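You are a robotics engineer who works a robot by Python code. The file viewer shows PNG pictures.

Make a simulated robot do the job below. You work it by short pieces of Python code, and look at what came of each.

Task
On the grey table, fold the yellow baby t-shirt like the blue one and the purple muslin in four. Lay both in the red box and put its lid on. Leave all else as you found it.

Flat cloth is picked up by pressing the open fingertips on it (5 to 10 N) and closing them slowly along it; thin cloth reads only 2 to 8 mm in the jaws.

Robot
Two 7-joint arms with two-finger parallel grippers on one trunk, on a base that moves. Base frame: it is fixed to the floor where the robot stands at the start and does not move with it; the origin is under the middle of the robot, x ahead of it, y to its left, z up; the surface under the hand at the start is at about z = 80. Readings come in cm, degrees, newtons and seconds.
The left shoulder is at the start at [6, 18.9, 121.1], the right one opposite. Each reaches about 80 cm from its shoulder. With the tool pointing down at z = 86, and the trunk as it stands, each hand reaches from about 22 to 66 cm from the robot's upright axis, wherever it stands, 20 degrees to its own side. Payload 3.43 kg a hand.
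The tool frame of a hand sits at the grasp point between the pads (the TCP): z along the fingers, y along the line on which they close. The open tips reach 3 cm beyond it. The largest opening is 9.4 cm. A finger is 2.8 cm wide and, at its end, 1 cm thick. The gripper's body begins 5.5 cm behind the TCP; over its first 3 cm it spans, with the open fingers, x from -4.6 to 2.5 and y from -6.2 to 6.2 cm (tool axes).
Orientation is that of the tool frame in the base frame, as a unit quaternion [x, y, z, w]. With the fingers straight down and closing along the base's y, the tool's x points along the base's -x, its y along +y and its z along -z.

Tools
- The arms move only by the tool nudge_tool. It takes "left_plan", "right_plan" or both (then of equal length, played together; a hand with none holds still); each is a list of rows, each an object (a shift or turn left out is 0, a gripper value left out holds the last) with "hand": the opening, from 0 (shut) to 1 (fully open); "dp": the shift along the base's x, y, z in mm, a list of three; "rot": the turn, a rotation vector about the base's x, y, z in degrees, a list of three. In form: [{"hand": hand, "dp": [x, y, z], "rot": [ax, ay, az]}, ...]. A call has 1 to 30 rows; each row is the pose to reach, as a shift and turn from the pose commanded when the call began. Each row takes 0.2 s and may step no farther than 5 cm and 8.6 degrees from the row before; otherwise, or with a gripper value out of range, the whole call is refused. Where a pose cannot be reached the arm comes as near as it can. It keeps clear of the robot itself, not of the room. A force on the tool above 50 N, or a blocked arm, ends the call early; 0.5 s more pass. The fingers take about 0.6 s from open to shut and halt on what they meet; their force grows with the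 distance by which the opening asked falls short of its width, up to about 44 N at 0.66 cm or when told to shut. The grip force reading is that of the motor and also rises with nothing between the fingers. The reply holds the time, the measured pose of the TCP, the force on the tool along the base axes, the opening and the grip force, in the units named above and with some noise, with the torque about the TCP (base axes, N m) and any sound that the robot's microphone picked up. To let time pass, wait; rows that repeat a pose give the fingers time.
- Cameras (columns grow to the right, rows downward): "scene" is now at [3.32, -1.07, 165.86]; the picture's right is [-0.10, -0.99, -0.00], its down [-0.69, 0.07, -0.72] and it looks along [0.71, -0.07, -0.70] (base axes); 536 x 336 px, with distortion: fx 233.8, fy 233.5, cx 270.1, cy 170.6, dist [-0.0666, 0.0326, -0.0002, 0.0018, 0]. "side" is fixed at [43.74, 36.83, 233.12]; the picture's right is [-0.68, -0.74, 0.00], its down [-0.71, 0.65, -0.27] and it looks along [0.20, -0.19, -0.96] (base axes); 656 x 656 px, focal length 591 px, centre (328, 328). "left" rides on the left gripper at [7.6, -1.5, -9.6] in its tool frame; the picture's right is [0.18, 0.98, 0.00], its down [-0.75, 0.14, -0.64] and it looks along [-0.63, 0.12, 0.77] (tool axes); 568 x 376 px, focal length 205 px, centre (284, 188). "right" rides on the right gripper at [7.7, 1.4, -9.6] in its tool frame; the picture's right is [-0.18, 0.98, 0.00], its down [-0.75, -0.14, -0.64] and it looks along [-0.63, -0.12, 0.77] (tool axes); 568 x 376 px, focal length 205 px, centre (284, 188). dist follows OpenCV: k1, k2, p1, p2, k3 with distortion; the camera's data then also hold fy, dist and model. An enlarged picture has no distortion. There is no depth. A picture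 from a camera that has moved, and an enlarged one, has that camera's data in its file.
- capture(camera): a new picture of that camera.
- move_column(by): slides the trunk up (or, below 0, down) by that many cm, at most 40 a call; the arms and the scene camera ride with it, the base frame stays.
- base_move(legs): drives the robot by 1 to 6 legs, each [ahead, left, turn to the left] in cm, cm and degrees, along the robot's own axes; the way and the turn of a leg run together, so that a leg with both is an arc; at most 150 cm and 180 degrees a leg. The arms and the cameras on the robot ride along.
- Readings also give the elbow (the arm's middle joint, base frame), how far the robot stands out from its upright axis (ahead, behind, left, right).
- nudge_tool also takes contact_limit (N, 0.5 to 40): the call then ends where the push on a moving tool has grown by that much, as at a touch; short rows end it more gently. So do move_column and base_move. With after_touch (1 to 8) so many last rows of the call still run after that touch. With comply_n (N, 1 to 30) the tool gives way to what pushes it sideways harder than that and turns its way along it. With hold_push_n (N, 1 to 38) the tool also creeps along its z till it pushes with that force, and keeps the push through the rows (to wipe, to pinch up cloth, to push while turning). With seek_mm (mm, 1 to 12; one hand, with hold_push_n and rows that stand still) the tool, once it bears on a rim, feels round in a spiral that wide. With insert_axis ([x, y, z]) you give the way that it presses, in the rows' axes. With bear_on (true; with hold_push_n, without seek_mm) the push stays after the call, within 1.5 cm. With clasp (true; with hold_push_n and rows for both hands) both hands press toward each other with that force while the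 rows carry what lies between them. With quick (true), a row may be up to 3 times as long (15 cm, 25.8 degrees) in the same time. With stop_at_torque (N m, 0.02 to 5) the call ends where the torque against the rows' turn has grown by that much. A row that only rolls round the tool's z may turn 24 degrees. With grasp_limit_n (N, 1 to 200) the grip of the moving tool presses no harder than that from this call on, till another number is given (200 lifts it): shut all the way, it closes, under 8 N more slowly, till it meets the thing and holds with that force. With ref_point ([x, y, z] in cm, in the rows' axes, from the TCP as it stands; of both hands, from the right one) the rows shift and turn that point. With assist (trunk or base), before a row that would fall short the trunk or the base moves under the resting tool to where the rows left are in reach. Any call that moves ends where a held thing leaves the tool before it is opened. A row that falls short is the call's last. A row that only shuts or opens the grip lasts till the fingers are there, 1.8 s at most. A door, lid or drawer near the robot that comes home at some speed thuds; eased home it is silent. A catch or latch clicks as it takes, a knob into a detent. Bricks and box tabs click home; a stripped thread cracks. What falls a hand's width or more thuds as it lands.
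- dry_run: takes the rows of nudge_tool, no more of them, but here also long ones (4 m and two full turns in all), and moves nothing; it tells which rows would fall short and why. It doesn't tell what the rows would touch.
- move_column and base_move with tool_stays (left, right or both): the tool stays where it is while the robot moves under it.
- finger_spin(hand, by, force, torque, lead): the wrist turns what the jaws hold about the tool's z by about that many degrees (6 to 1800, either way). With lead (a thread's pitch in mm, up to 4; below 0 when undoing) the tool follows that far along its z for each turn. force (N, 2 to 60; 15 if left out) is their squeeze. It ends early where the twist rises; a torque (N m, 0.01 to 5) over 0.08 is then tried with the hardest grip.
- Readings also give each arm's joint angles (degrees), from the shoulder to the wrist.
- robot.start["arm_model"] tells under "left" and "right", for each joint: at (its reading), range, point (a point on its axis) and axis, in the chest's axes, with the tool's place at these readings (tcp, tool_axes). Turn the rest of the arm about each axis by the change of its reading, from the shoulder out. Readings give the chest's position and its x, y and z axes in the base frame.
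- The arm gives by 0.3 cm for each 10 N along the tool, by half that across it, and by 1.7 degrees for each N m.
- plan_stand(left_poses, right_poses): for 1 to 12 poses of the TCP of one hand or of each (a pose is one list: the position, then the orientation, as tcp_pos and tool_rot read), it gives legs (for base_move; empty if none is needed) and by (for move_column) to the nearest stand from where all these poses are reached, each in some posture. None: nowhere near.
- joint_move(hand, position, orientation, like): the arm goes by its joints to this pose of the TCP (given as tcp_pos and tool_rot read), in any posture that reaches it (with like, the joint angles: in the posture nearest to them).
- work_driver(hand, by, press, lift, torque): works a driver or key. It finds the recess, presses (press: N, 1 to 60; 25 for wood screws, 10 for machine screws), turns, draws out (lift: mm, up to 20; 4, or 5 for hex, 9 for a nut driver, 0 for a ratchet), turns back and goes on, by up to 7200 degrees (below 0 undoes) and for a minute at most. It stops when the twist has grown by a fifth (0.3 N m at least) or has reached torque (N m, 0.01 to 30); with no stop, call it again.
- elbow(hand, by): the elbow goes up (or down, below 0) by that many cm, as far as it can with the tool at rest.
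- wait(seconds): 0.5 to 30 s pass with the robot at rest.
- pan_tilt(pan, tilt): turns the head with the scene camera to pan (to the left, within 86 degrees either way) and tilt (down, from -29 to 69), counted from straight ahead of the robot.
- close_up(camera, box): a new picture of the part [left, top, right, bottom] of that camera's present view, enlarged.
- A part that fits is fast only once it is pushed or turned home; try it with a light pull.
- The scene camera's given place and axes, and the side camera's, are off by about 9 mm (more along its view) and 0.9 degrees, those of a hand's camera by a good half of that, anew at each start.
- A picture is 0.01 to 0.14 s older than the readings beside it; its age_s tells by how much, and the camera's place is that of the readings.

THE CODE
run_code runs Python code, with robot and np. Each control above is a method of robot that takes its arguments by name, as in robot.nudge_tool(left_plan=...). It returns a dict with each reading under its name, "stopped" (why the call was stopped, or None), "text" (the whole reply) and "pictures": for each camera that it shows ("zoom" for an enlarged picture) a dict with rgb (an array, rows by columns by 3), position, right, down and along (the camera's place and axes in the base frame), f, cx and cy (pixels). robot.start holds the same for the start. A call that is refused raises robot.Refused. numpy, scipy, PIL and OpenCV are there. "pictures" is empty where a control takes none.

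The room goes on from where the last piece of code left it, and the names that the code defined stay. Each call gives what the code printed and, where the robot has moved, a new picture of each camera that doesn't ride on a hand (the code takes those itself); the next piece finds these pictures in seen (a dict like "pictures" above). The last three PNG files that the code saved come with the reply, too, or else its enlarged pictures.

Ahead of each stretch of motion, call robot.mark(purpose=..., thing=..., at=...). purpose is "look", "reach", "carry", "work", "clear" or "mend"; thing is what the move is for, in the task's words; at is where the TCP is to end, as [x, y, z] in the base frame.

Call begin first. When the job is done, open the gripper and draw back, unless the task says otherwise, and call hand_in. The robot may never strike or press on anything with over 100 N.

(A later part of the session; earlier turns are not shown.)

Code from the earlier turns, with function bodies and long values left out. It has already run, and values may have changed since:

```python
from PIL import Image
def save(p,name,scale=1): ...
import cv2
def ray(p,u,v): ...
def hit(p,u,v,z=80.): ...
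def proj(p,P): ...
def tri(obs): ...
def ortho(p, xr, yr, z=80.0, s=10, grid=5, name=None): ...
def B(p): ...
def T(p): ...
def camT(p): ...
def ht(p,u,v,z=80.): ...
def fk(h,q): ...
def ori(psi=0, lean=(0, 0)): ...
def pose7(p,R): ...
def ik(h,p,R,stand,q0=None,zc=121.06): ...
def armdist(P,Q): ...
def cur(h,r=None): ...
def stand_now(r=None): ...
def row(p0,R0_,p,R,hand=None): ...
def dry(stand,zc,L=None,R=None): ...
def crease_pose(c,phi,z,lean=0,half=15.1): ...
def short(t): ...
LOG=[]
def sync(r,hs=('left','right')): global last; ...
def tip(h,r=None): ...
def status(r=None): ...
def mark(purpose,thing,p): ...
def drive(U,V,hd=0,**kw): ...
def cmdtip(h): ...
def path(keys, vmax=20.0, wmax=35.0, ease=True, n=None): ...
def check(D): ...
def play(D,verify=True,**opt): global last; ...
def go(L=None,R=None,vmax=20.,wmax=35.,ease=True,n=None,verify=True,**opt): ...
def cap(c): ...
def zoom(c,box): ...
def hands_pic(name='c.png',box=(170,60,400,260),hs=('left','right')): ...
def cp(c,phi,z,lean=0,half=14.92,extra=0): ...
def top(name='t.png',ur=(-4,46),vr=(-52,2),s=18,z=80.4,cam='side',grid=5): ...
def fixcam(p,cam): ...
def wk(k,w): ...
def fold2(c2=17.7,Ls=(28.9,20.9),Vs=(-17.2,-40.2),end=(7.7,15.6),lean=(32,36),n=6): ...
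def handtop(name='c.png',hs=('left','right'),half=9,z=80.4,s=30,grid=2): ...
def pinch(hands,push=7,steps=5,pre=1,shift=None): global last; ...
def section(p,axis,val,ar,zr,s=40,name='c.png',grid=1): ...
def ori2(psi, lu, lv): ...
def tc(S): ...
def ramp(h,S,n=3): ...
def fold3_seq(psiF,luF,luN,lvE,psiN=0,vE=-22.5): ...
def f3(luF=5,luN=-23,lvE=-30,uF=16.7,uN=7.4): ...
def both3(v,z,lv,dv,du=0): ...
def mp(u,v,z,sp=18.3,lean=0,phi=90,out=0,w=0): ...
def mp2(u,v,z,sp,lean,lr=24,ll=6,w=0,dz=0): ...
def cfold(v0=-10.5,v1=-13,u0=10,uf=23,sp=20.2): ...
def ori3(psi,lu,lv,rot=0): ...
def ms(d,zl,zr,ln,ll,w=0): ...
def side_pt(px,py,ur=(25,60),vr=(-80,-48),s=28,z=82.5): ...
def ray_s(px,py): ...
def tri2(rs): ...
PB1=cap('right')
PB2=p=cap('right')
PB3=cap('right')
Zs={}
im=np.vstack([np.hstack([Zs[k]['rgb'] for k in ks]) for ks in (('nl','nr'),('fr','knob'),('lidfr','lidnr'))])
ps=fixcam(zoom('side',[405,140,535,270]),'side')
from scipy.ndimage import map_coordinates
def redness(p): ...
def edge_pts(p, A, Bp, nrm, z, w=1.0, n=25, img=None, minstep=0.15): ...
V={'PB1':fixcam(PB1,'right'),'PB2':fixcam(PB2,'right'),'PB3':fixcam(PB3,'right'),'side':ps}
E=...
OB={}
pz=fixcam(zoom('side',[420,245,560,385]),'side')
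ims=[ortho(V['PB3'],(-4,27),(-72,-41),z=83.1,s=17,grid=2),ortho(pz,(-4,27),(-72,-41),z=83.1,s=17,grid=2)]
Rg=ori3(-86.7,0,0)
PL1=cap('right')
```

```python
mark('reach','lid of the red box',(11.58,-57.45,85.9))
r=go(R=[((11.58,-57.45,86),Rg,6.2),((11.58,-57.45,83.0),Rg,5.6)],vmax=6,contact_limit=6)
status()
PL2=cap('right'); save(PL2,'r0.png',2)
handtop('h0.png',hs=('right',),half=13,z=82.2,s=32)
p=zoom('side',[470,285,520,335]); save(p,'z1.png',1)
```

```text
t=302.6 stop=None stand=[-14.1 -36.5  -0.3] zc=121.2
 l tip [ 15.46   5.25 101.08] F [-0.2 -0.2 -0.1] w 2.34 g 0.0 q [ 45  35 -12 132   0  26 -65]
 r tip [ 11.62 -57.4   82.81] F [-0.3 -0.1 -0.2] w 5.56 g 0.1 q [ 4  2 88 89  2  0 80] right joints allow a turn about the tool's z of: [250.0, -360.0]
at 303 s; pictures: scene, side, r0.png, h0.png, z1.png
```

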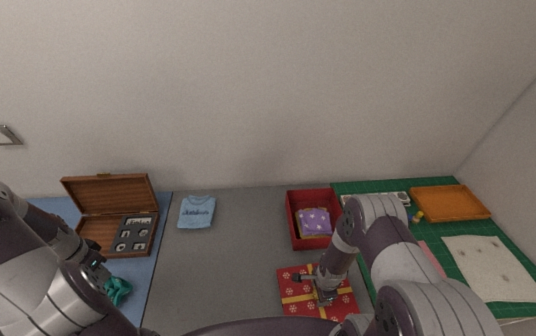

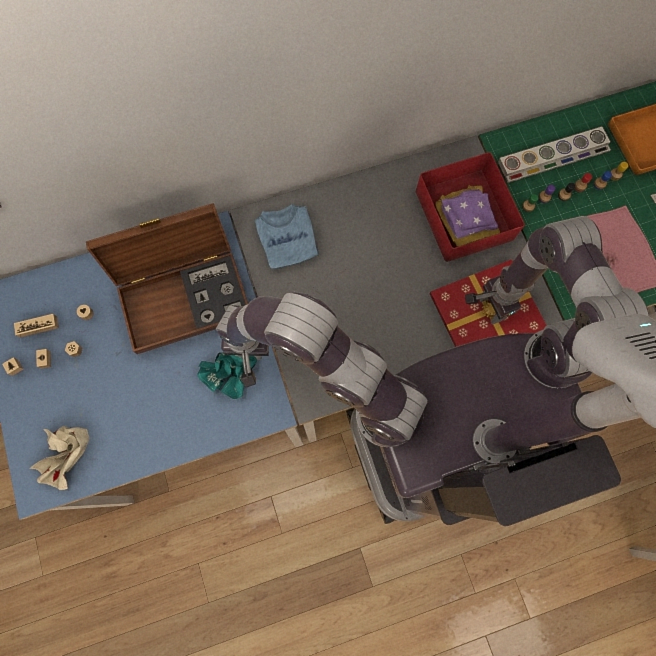

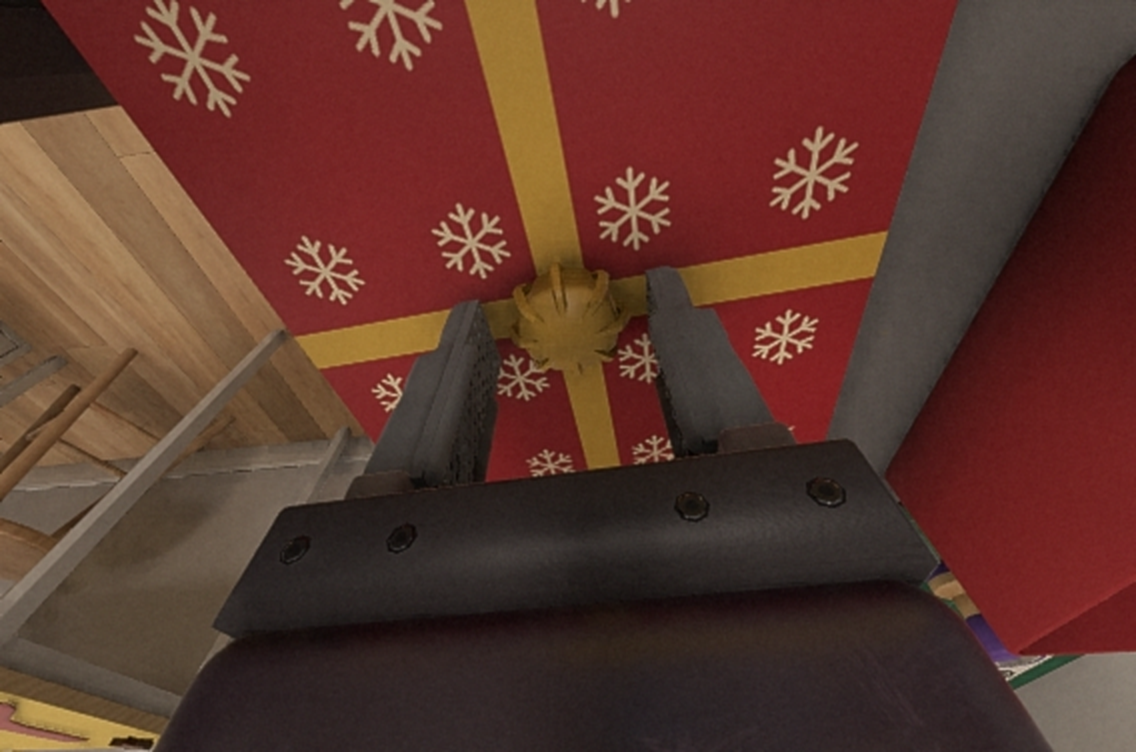

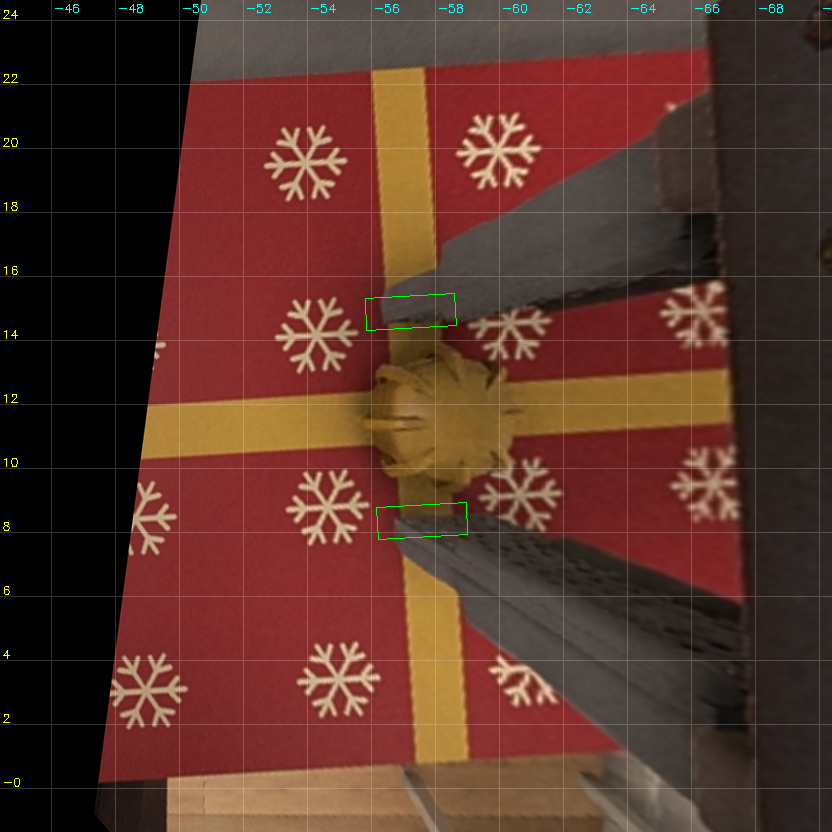

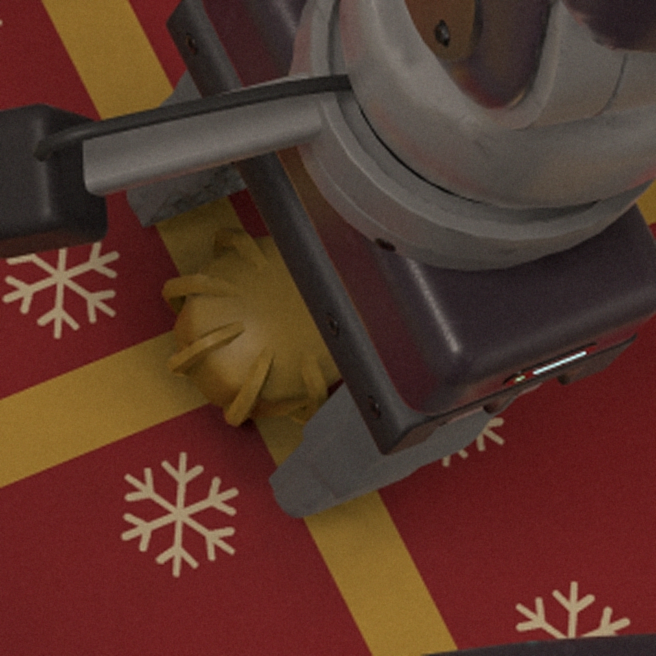

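```python
SB=[410,145,530,265]
SBOX=zoom('side',SB); save(SBOX,'z1.png',1)
SLID=zoom('side',[425,250,545,370])
mark('reach','lid of the red box',(11.6,-57.45,85.6))
r=go(R=[((11.6,-57.45,82.7),Rg,4.2),((11.6,-57.45,82.7),Rg,0)],vmax=6,n=5,ease=False,grasp_limit_n=24)
status()
PL3=cap('right'); save(PL3,'r0.png',2)
handtop('h0.png',hs=('right',),half=13,z=82.2,s=32)
```

```text
t=304.4 stop=None stand=[-14.1 -36.5  -0.3] zc=121.2
 l tip [ 15.47   5.25 101.08] F [-0.2  0.  -0.3] w 2.34 g 0.2 q [ 45  35 -12 132   0  25 -65]
 r tip [ 11.53 -57.45  82.58] F [-0.1 -0.2 -0.3] w 3.43 g 21.6 q [ 4  1 91 86  0  2 83] right joints allow a turn about the tool's z of: [250.0, -360.0]
at 304 s; pictures: scene, side, z1.png, r0.png, h0.png
```

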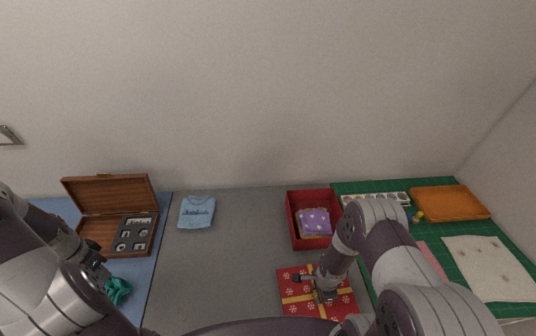

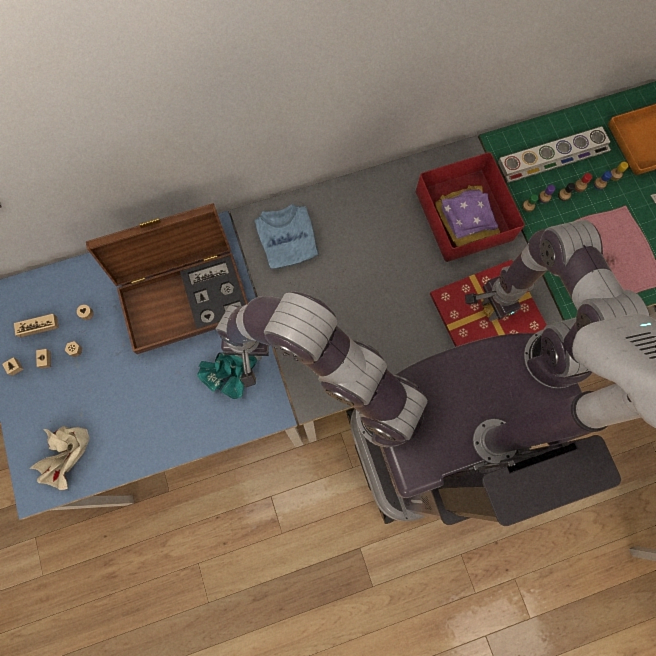

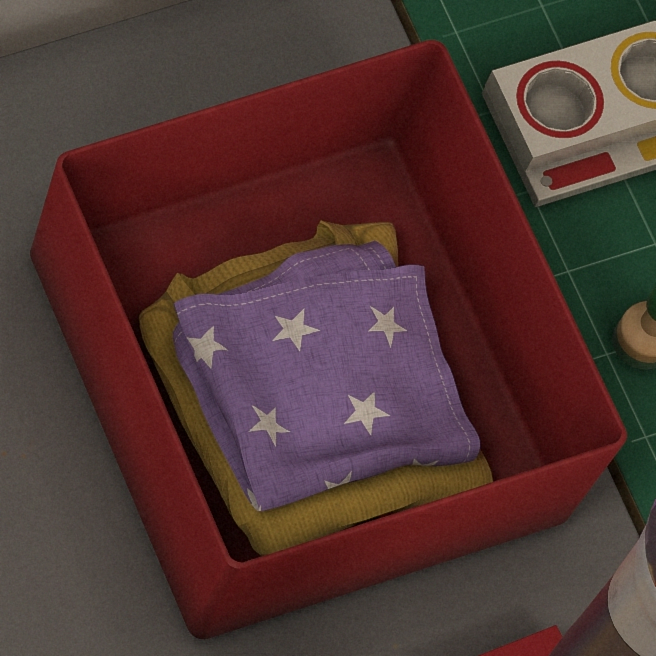

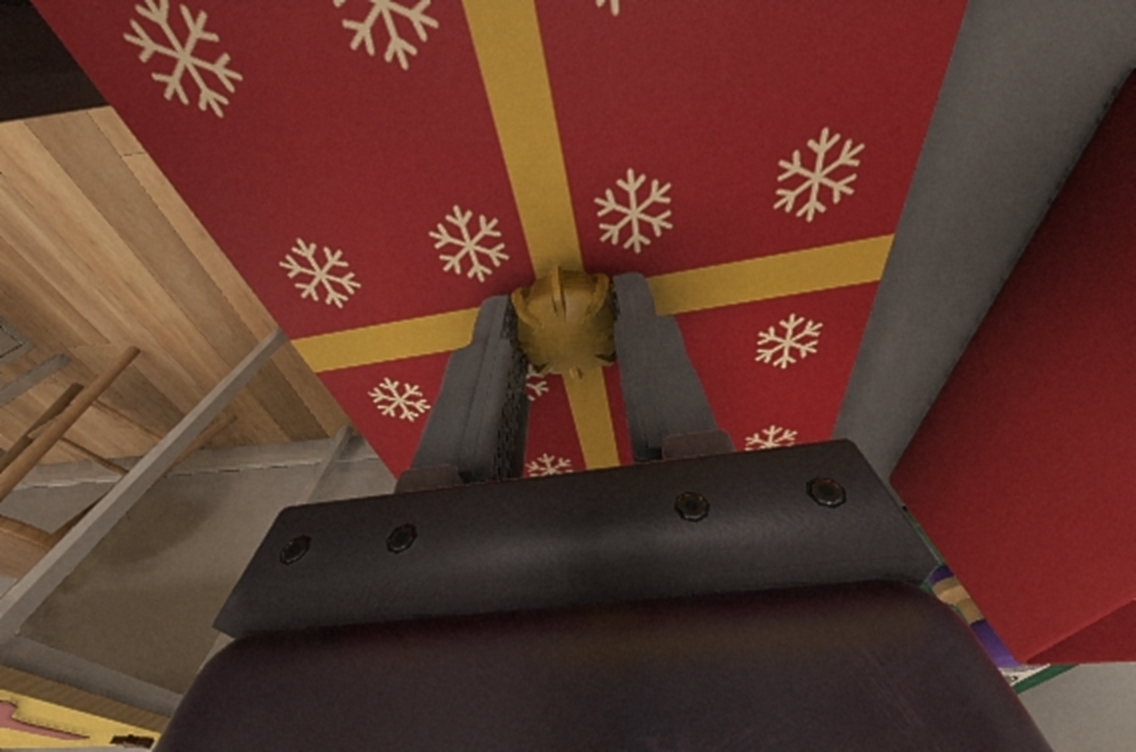

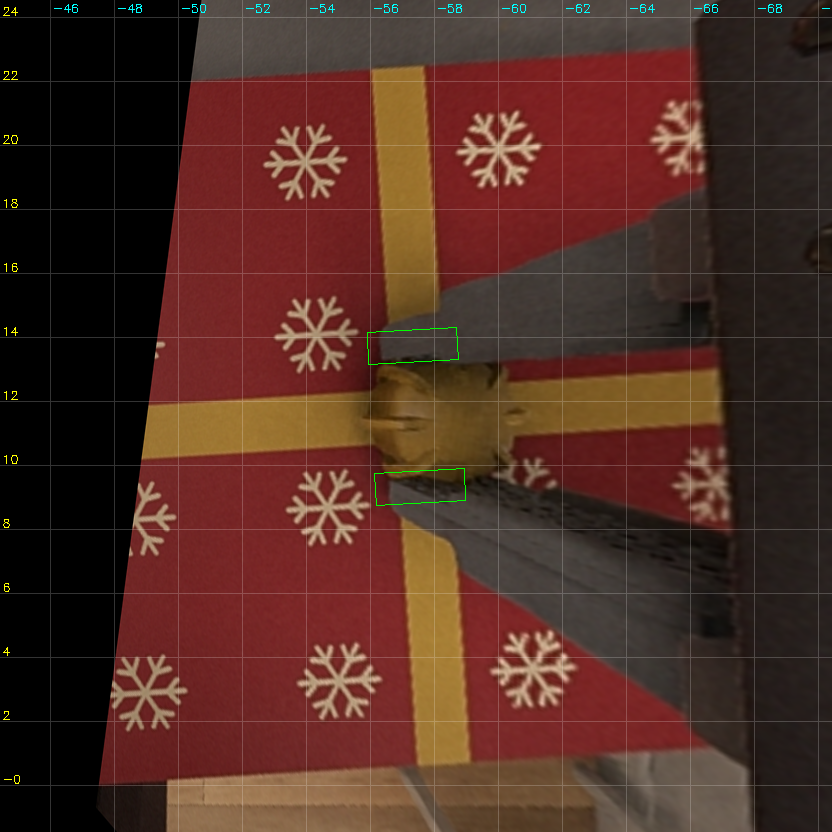

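```python
Rp=ori3(-0.1,0,0)
mark('carry','lid of the red box',(40.35,-62.55,94))
keys=[((11.8,-57.5,85.5),Rg,0),((13.8,-57.8,91),Rg,0),((17,-58.4,94.8),ori3(-80,0,0),0),((28,-60.5,95.6),ori3(-42,0,0),0),((38.5,-62.3,95.2),ori3(-5,0,0),0),((40.35,-62.55,93.6),Rp,0)]
D=path({'right':keys},vmax=12,wmax=30)
print(check(D))
r=play(D,True)
status()
PL4=cap('right'); save(PL4,'r0.png',2)
S1=zoom('side',SB); save(S1,'z1.png',1)
C1=zoom('scene',[270,170,370,260]); save(C1,'z0.png',2)
```

```text
every row is in reach
t=309.4 stop=None stand=[-14.1 -36.5  -0.3] zc=121.2
 l tip [ 15.46   5.25 101.08] F [-0.3 -0.3 -0.2] w 2.34 g 0.0 q [ 45  35 -12 132   0  25 -65]
 r tip [ 40.33 -62.59  93.41] F [-0.5  0.1 -1.2] w 3.43 g 21.6 q [ 8 46 26 63 -1 45 -7] right joints allow a turn about the tool's z of: [180.0, -160.0]
at 309 s; pictures: scene, side, r0.png, z1.png, z0.png
```

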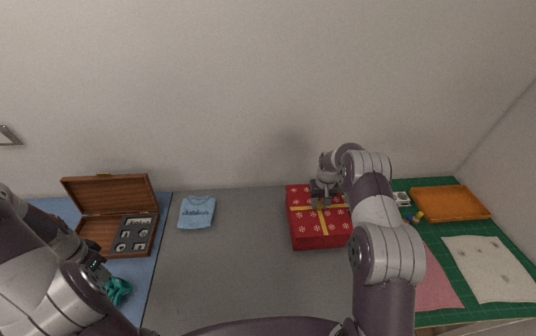

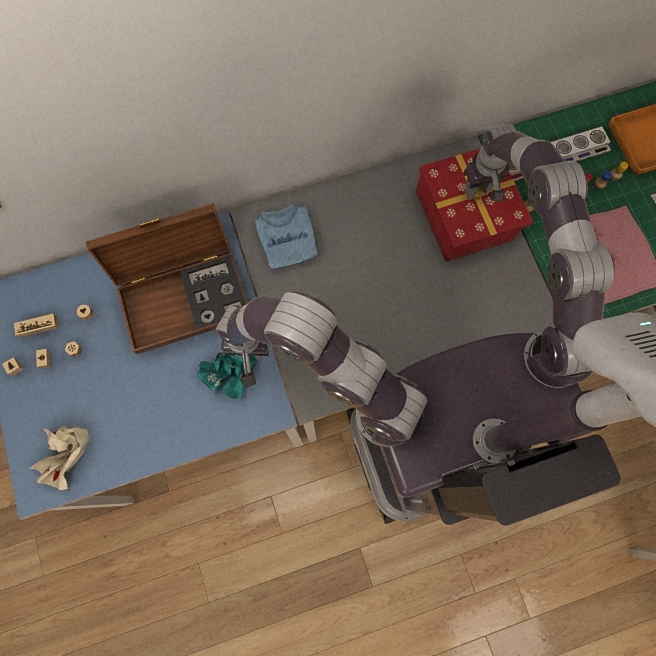

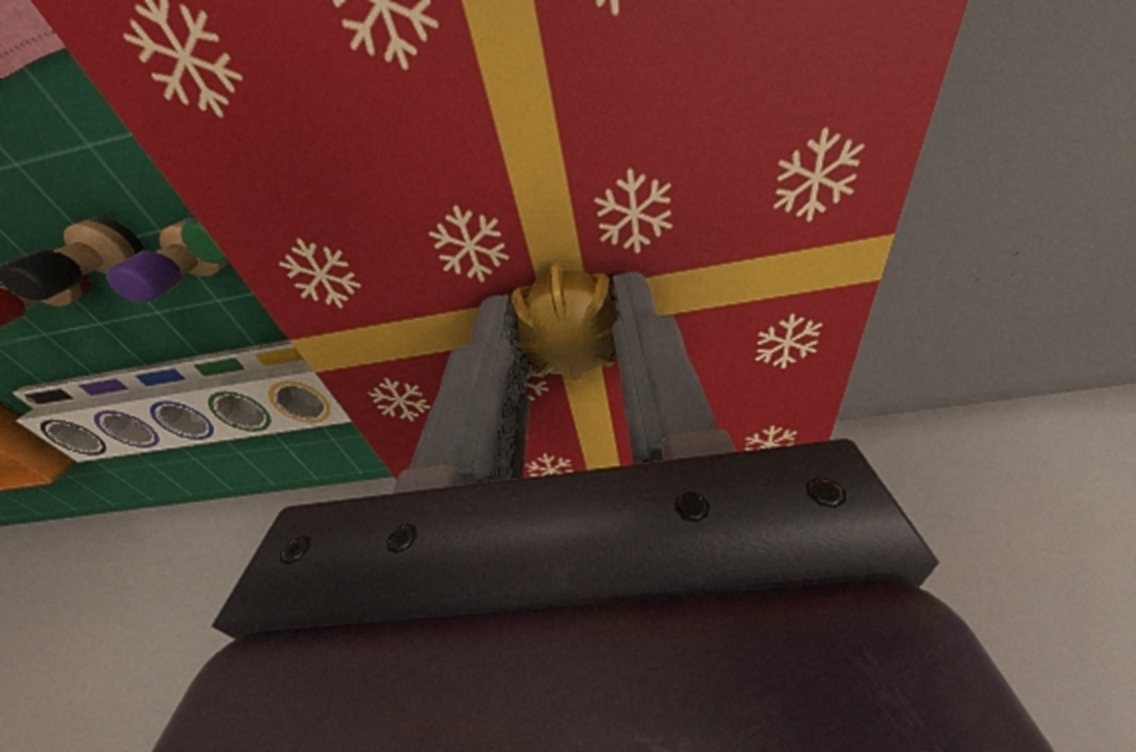

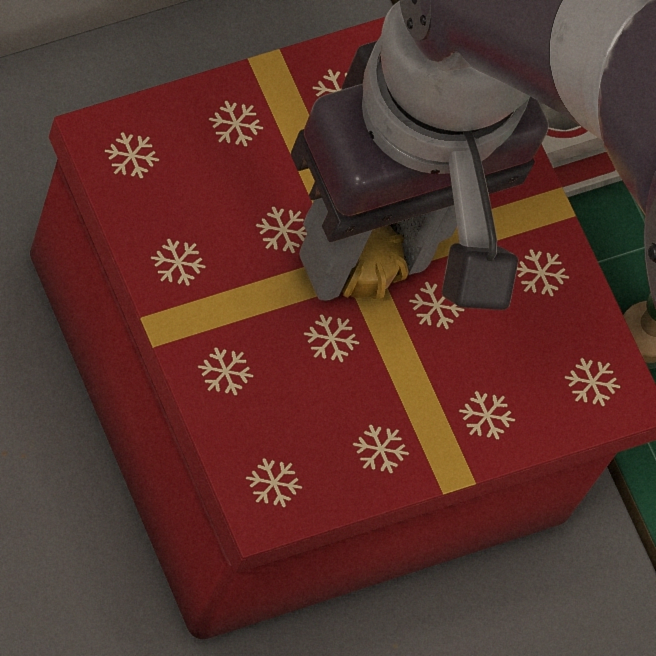

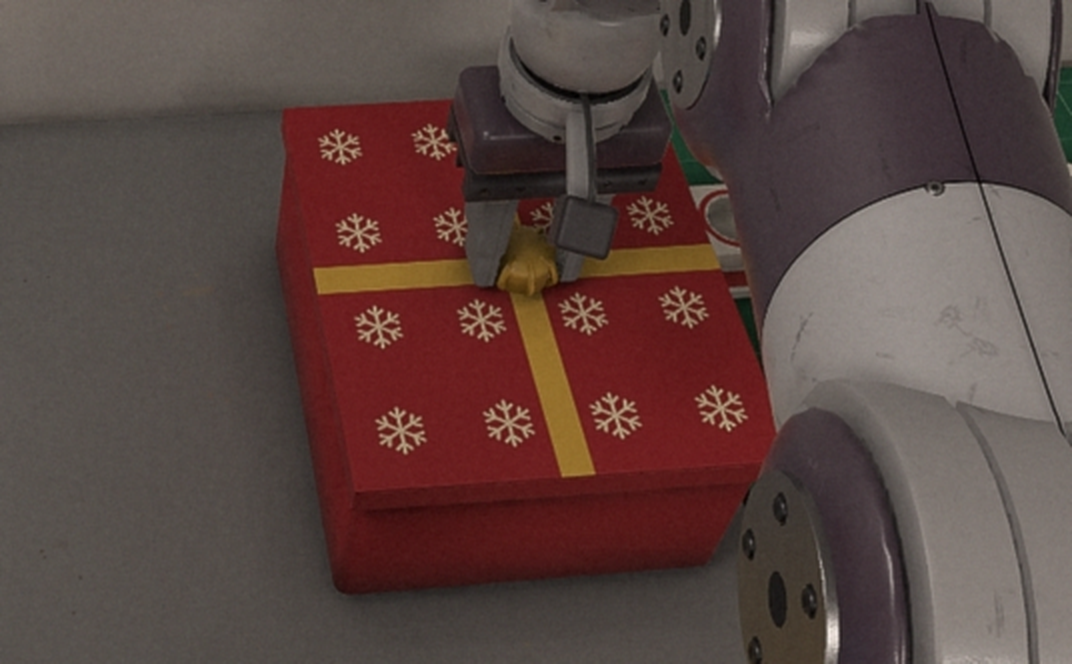

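```python
sb=fixcam(SBOX,'side'); s1=fixcam(zoom('side',[410,140,540,270]),'side')
def br(im,g=1.8): return np.clip(im.astype(float)*g,0,255).astype(np.uint8)
a=br(ortho(sb,(26,54),(-75,-49),z=89.75,s=24,grid=1*2)); b=br(ortho(s1,(26,54),(-75,-49),z=93.0,s=24,grid=2))
Image.fromarray(np.hstack([a,b])).save('o2.png')
L1=zoom('left',[0,185,120,300]); Image.fromarray(br(L1['rgb'],1.3)).resize((L1['rgb'].shape[1]*2,L1['rgb'].shape[0]*2),Image.LANCZOS).save('zl.png')
```

```text
at 309 s; pictures: o2.png, zl.png
```

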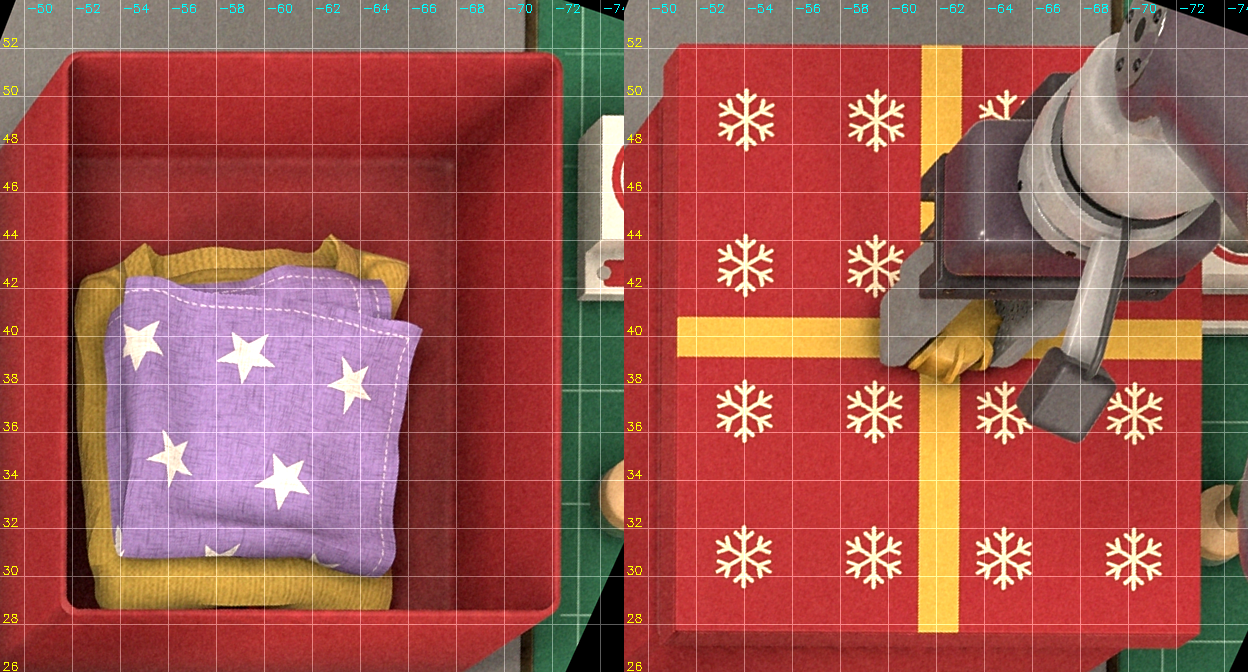

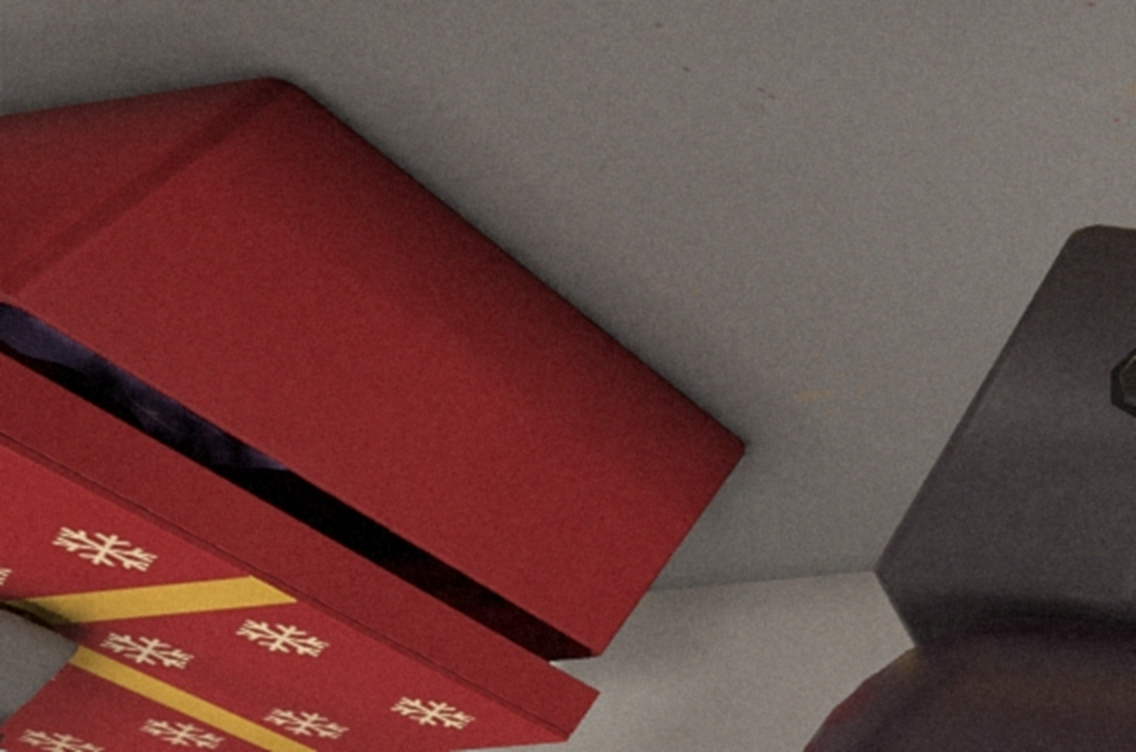

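```python
def boxlines(c,hu,hv,z,r=0):
    if r==0: P=[(c[0]+a*hu,c[1]+b*hv,z) for a,b in((1,1),(1,-1),(-1,-1),(-1,1),(1,1))]
    else:
        P=[]
        for (a,b),t0 in(((1,1),0),((-1,1),90),((-1,-1),180),((1,-1),270)):
            for t in np.radians(t0+np.linspace(0,90,7)): P.append((c[0]+a*(hu-r)+r*np.cos(t),c[1]+b*(hv-r)+r*np.sin(t),z))
        P.append(P[0])
    return np.array(P)
def draw(p,sets,shift=(0,0),k=2,g=1.6):
    im=cv2.resize(br(p['rgb'],g),None,fx=k,fy=k,interpolation=cv2.INTER_CUBIC)
    for P,col in sets:
        uv=(proj(p,P)+np.array(shift)+0.5)*k-0.5
        cv2.polylines(im,[np.round(uv*16).astype(np.int32)],False,col,1,cv2.LINE_AA,4)
    return im
cb=(40.12,-61.97); cl=(39.93,-62.12)
sets=[(boxlines(cb,11.73,10.43,89.75,0.6),(0,255,0)),(boxlines(cb,11.73,10.43,80.1,0.6),(0,255,0)),(boxlines(cl,12.22,10.92,93.0),(0,255,255)),(boxlines(cl,12.22,10.92,90.9),(0,255,255))]
l1=fixcam(L1,'left'); c1=fixcam(C1,'scene')
print(proj(l1,[(51.85,-51.55,89.75),(51.85,-51.55,80.1),(28.4,-51.55,80.1),(52.15,-51.2,90.9),(52.15,-51.2,93.0)])*2)
print(proj(c1,[(51.85,-51.55,80.1),(28.4,-51.55,80.1),(28.4,-72.4,80.1),(52.15,-51.2,93.0),(27.7,-51.2,93.0),(27.7,-51.2,90.9)])*2)
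Image.fromarray(draw(l1,sets)).save('d1.png'); Image.fromarray(draw(c1,sets)).save('d2.png'); Image.fromarray(draw(s1,sets)).save('d3.png')
```

```text
[[578.45352897 663.94229209]
 [736.08818203 445.31721892]
 [249.3878442   58.66559096]
 [570.7452534  696.88527119]
 [529.53844492 754.74934035]]
[[277.81742785 272.71485615]
 [346.27285363 631.69559893]
 [729.21620058 591.34362081]
 [281.23286912 132.9860502 ]
 [361.89327728 521.53966182]
 [358.37679297 543.53874188]]
at 309 s; pictures: d1.png, d2.png, d3.png
```

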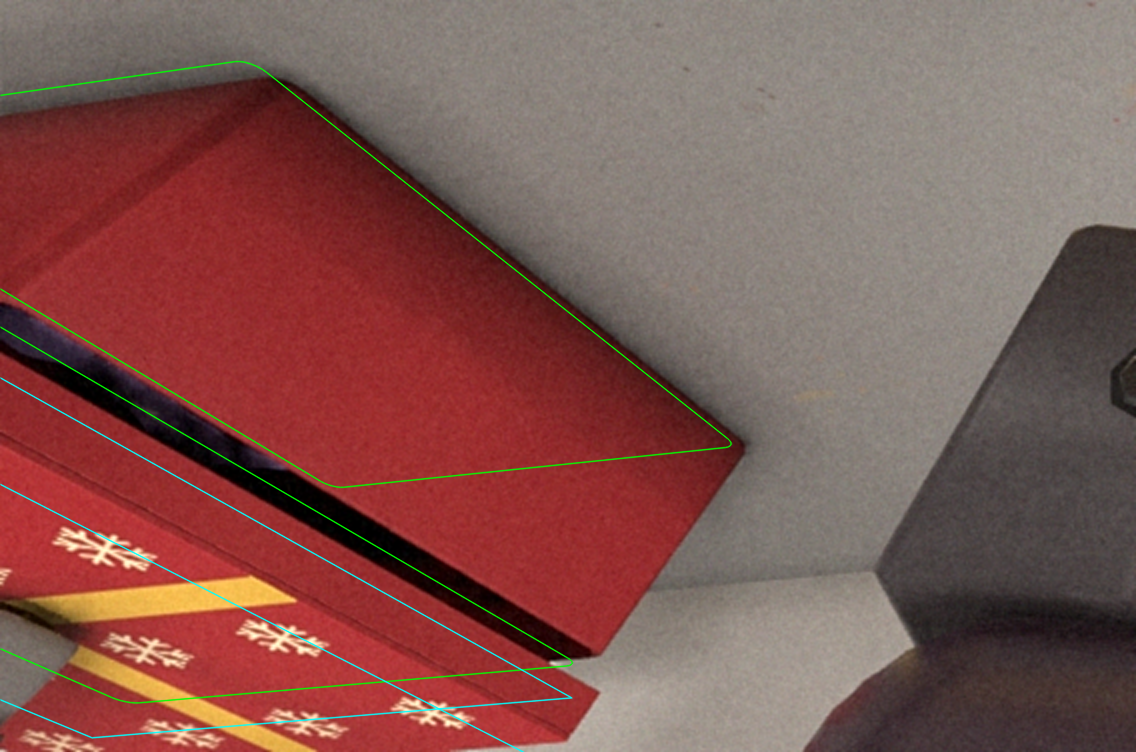

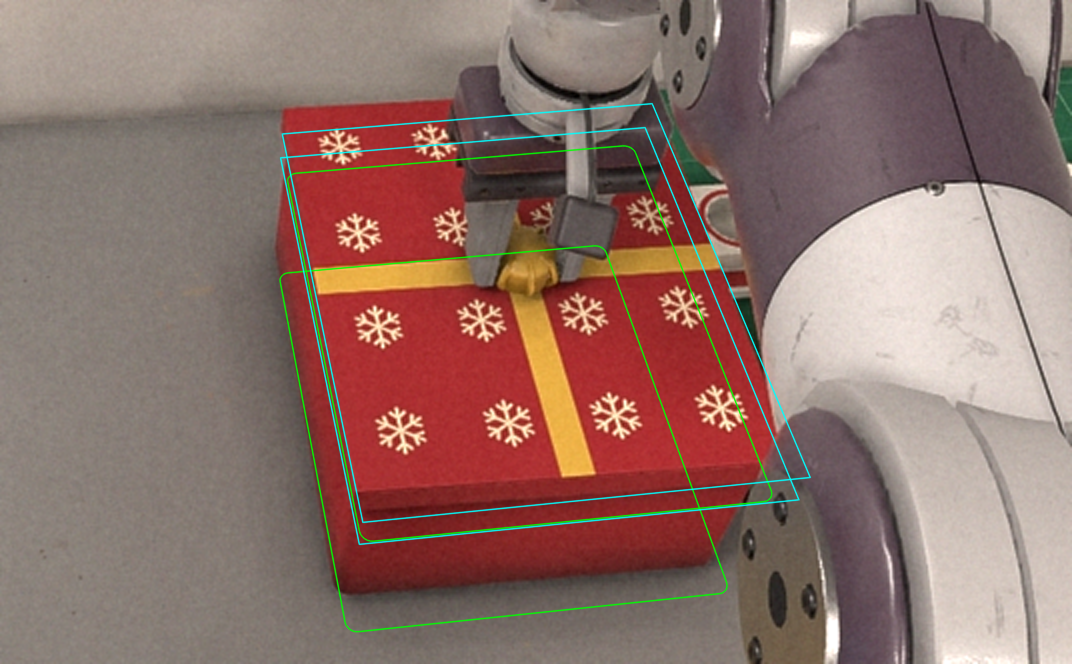

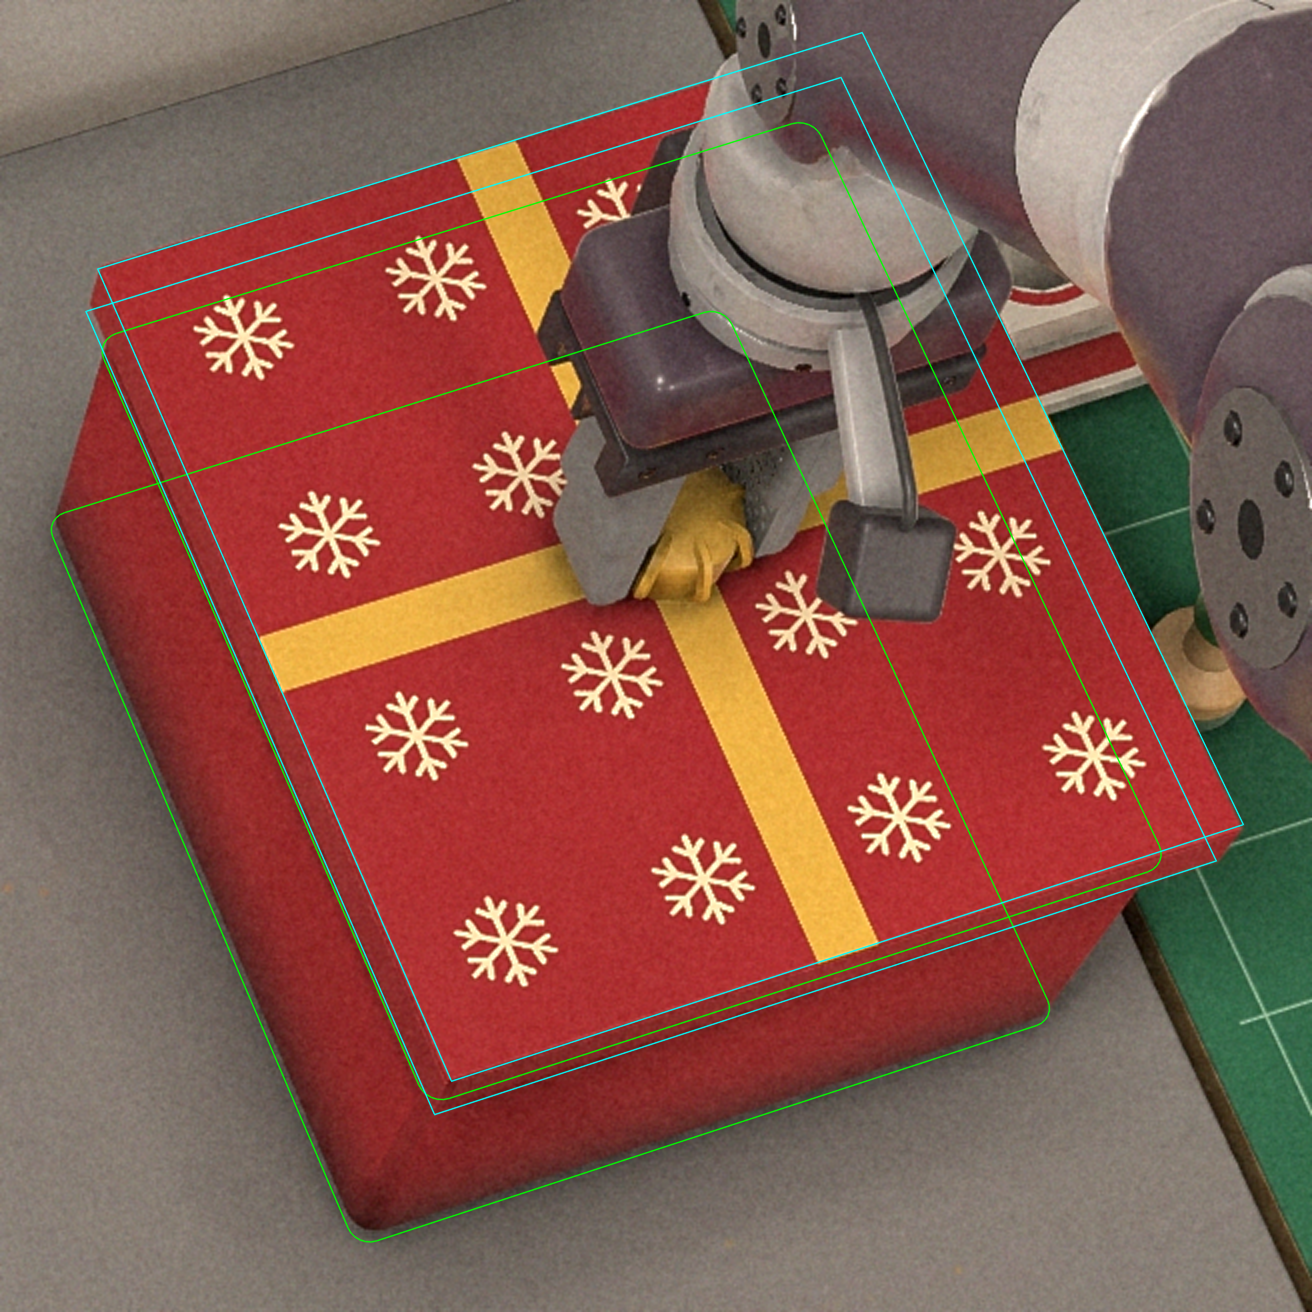

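```python
mark('carry','lid of the red box',(40.48,-62.35,93.6))
r=go(R=[((40.48,-62.35,93.0),Rp,0),((40.48,-62.35,90.0),Rp,0)],vmax=1.6,ease=False,contact_limit=4,verify=False)
status(); print(r['text'][:1500])
S2=zoom('side',[410,140,540,270]); save(S2,'z1.png',1)
L2=zoom('left',[0,185,120,300]); Image.fromarray(br(L2['rgb'],1.3)).resize((L2['rgb'].shape[1]*2,L2['rgb'].shape[0]*2),Image.LANCZOS).save('zl.png')
C2=zoom('scene',[270,170,370,260]); save(C2,'z0.png',2)
```

```text
t=312.4 stop=stopped in row 12 (right hand): the force on the tool changed by as much as was asked; the commanded pose now lies on the row's line, as far along as the tool got stand=[-14.1 -36.5  -0.3] zc=121.2
 l tip [ 15.49   5.24 101.08] F [-0.4 -0.1 -0.2] w 2.34 g 0.1 q [ 45  35 -12 132   0  25 -65]
 r tip [ 40.49 -62.38  90.49] F [-0.4  0.1 -0.7] w 3.43 g 21.3 q [ 7 50 27 61 -1 43 -6] right joints allow a turn about the tool's z of: [180.0, -160.0] stopped in row 12 (right hand): the force on the tool changed by as much as was asked; the commanded pose now lies on the row's line, as far along as the tool got
time_s: 312.4
left_tcp_pos: [77.99, 28.93, 104.08]
left_tool_rot: [0.371, 0.928, 0.0, 0.0]
left_force: [-0.4, 0.1, -0.2]
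left_moment: [0.0, -0.05, 0.0]
left_grip_width: 2.34
left_grasp_force: 0.1
left_joint angles: [44.8, 34.9, -12.4, 132.1, 0.1, 25.3, -64.8]
left_elbow: [64.0, 23.71, 147.59]
right_tcp_pos: [73.98, -43.03, 93.49]
right_tool_rot: [0.209, 0.978, -0.005, -0.003]
right_force: [-0.3, 0.2, -0.7]
right_moment: [-0.03, -0.03, 0.0]
right_grip_width: 3.43
right_grasp_force: 21.3
right_joint angles: [7.2, 50.2, 26.6, 60.6, -0.8, 42.6, -6.2]
right_elbow: [56.0, -32.1, 131.72]
right joints allow a turn about the tool's z of: [180.0, -160.0]
trunk travel left (down, up): [-78.5, 20.5]
robot x, y, heading: [34.19, 2.41, -23.8]
stands out: [60.0, 26.0, 48.0, 30.0]
chest position: [33.96, 2.16, 121.23]
chest axes: [[0.9153, -0.4028, -0.0018], [0.4028, 0.9153, -0.0005], [0.0019, -0.0003, 1.0]]
head pan, tilt: [-6.0, 44.2]
stopped in row 12 (right hand): the force on the tool changed by as much as was asked; the commanded pose now lies on the row's line, as far along as the tool got
at 312 s; pictures: scene, side, z1.png, zl.png, z0.png
```

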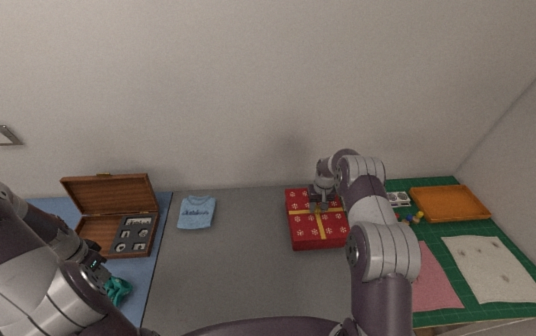

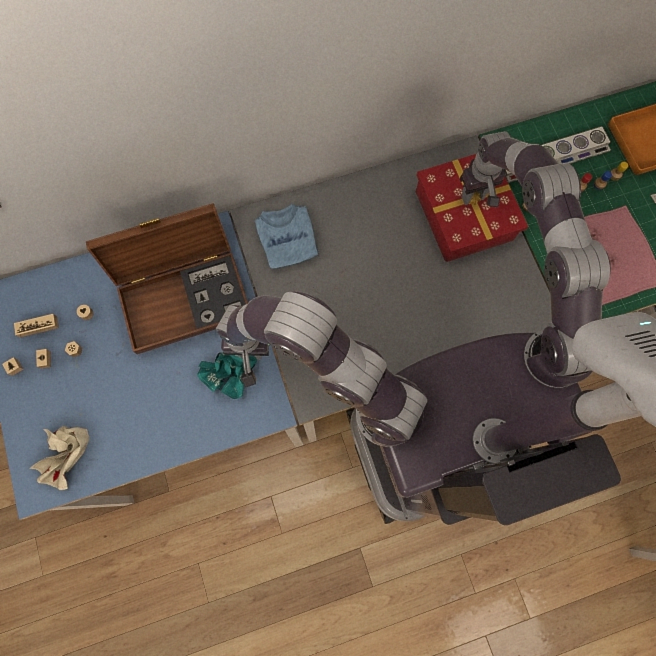

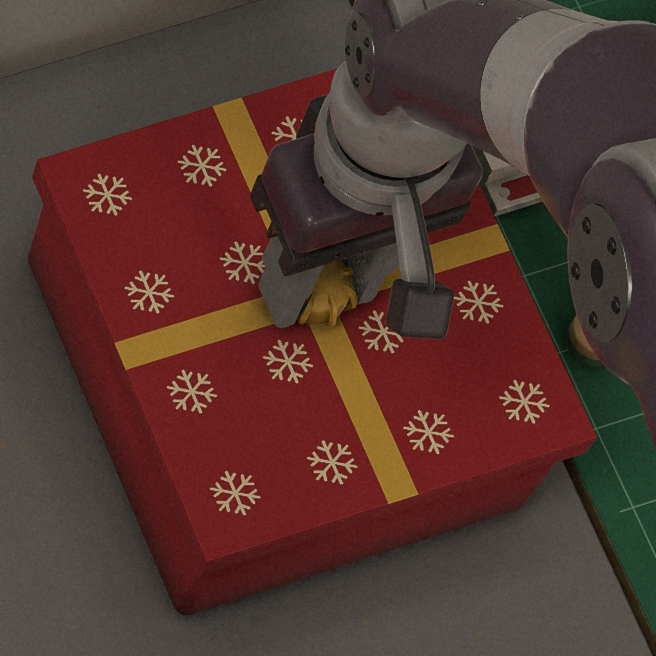

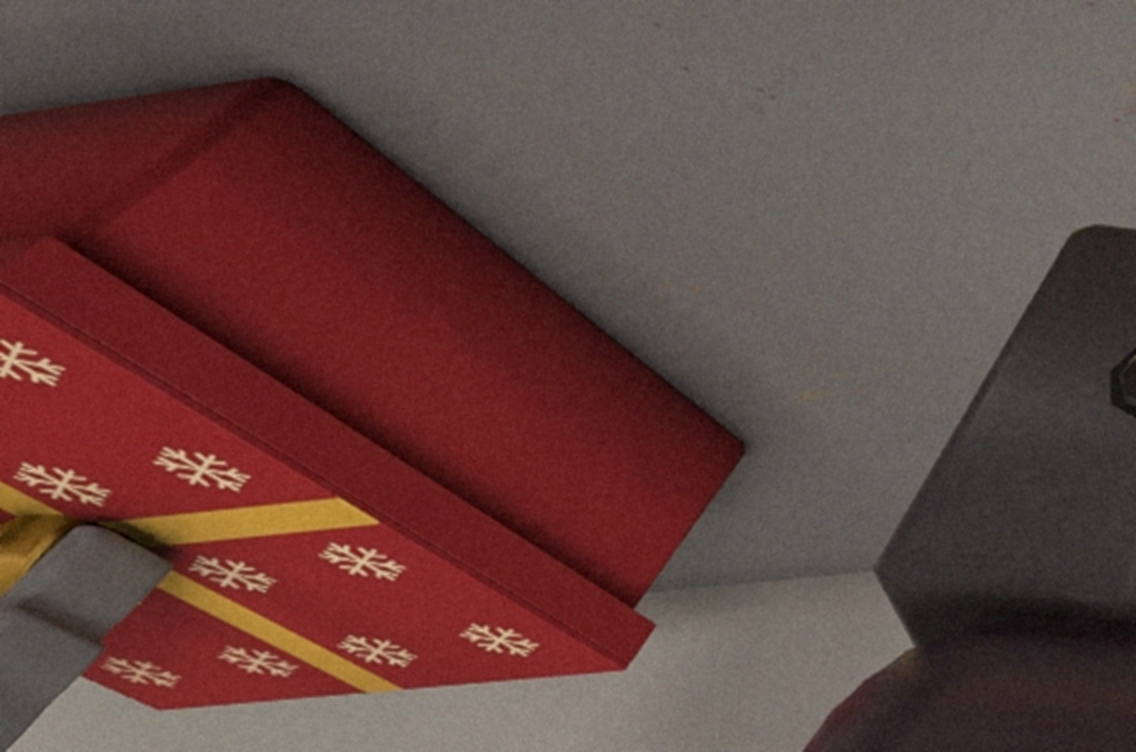

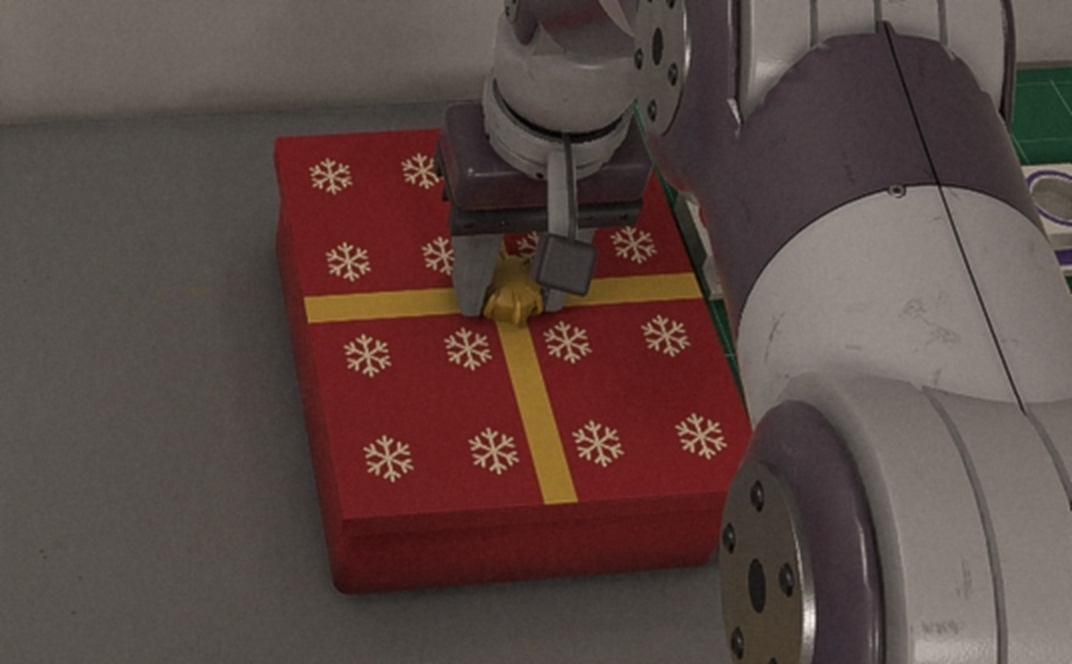

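```python
mark('work','lid of the red box',(40.48,-62.35,93.3))
r=robot.nudge_tool(right_plan=[{'hand':0}]*5,hold_push_n=15); sync(r,['right']); LOG.append(r['text'])
status(); print([l for l in r['text'].split('\n') if any(k in l for k in('right_force','right_moment','sound','click','push','stop'))])
S3=zoom('side',[410,140,540,270])
L3=zoom('left',[0,185,120,300])
d=np.abs(L3['rgb'].astype(int)-L2['rgb'].astype(int)).sum(2)
Image.fromarray(np.hstack([br(L3['rgb'],1.3),np.repeat(np.clip(d*2,0,255).astype(np.uint8)[...,None],3,2)])).save('zl.png')
d=np.abs(S3['rgb'].astype(int)-S2['rgb'].astype(int)).sum(2)
Image.fromarray(np.hstack([br(S3['rgb'],1.3),np.repeat(np.clip(d*2,0,255).astype(np.uint8)[...,None],3,2)])).save('z1.png')
```

```text
t=313.6 stop=None stand=[-14.1 -36.6  -0.3] zc=121.2
 l tip [ 15.33   5.32 101.03] F [-0.1 -0.2 -0.4] w 2.34 g 0.2 q [ 45  35 -12 132   0  25 -65]
 r tip [ 40.49 -62.36  90.33] F [-4.6  0.2 16.3] w 3.43 g 21.7 q [ 7 51 26 60 -1 42 -6] right joints allow a turn about the tool's z of: [180.0, -160.0]
['right_force: [-4.2, 2.0, 16.3]', 'right_moment: [0.05, 0.05, 0.01]']
at 314 s; pictures: scene, side, zl.png, z1.png
```

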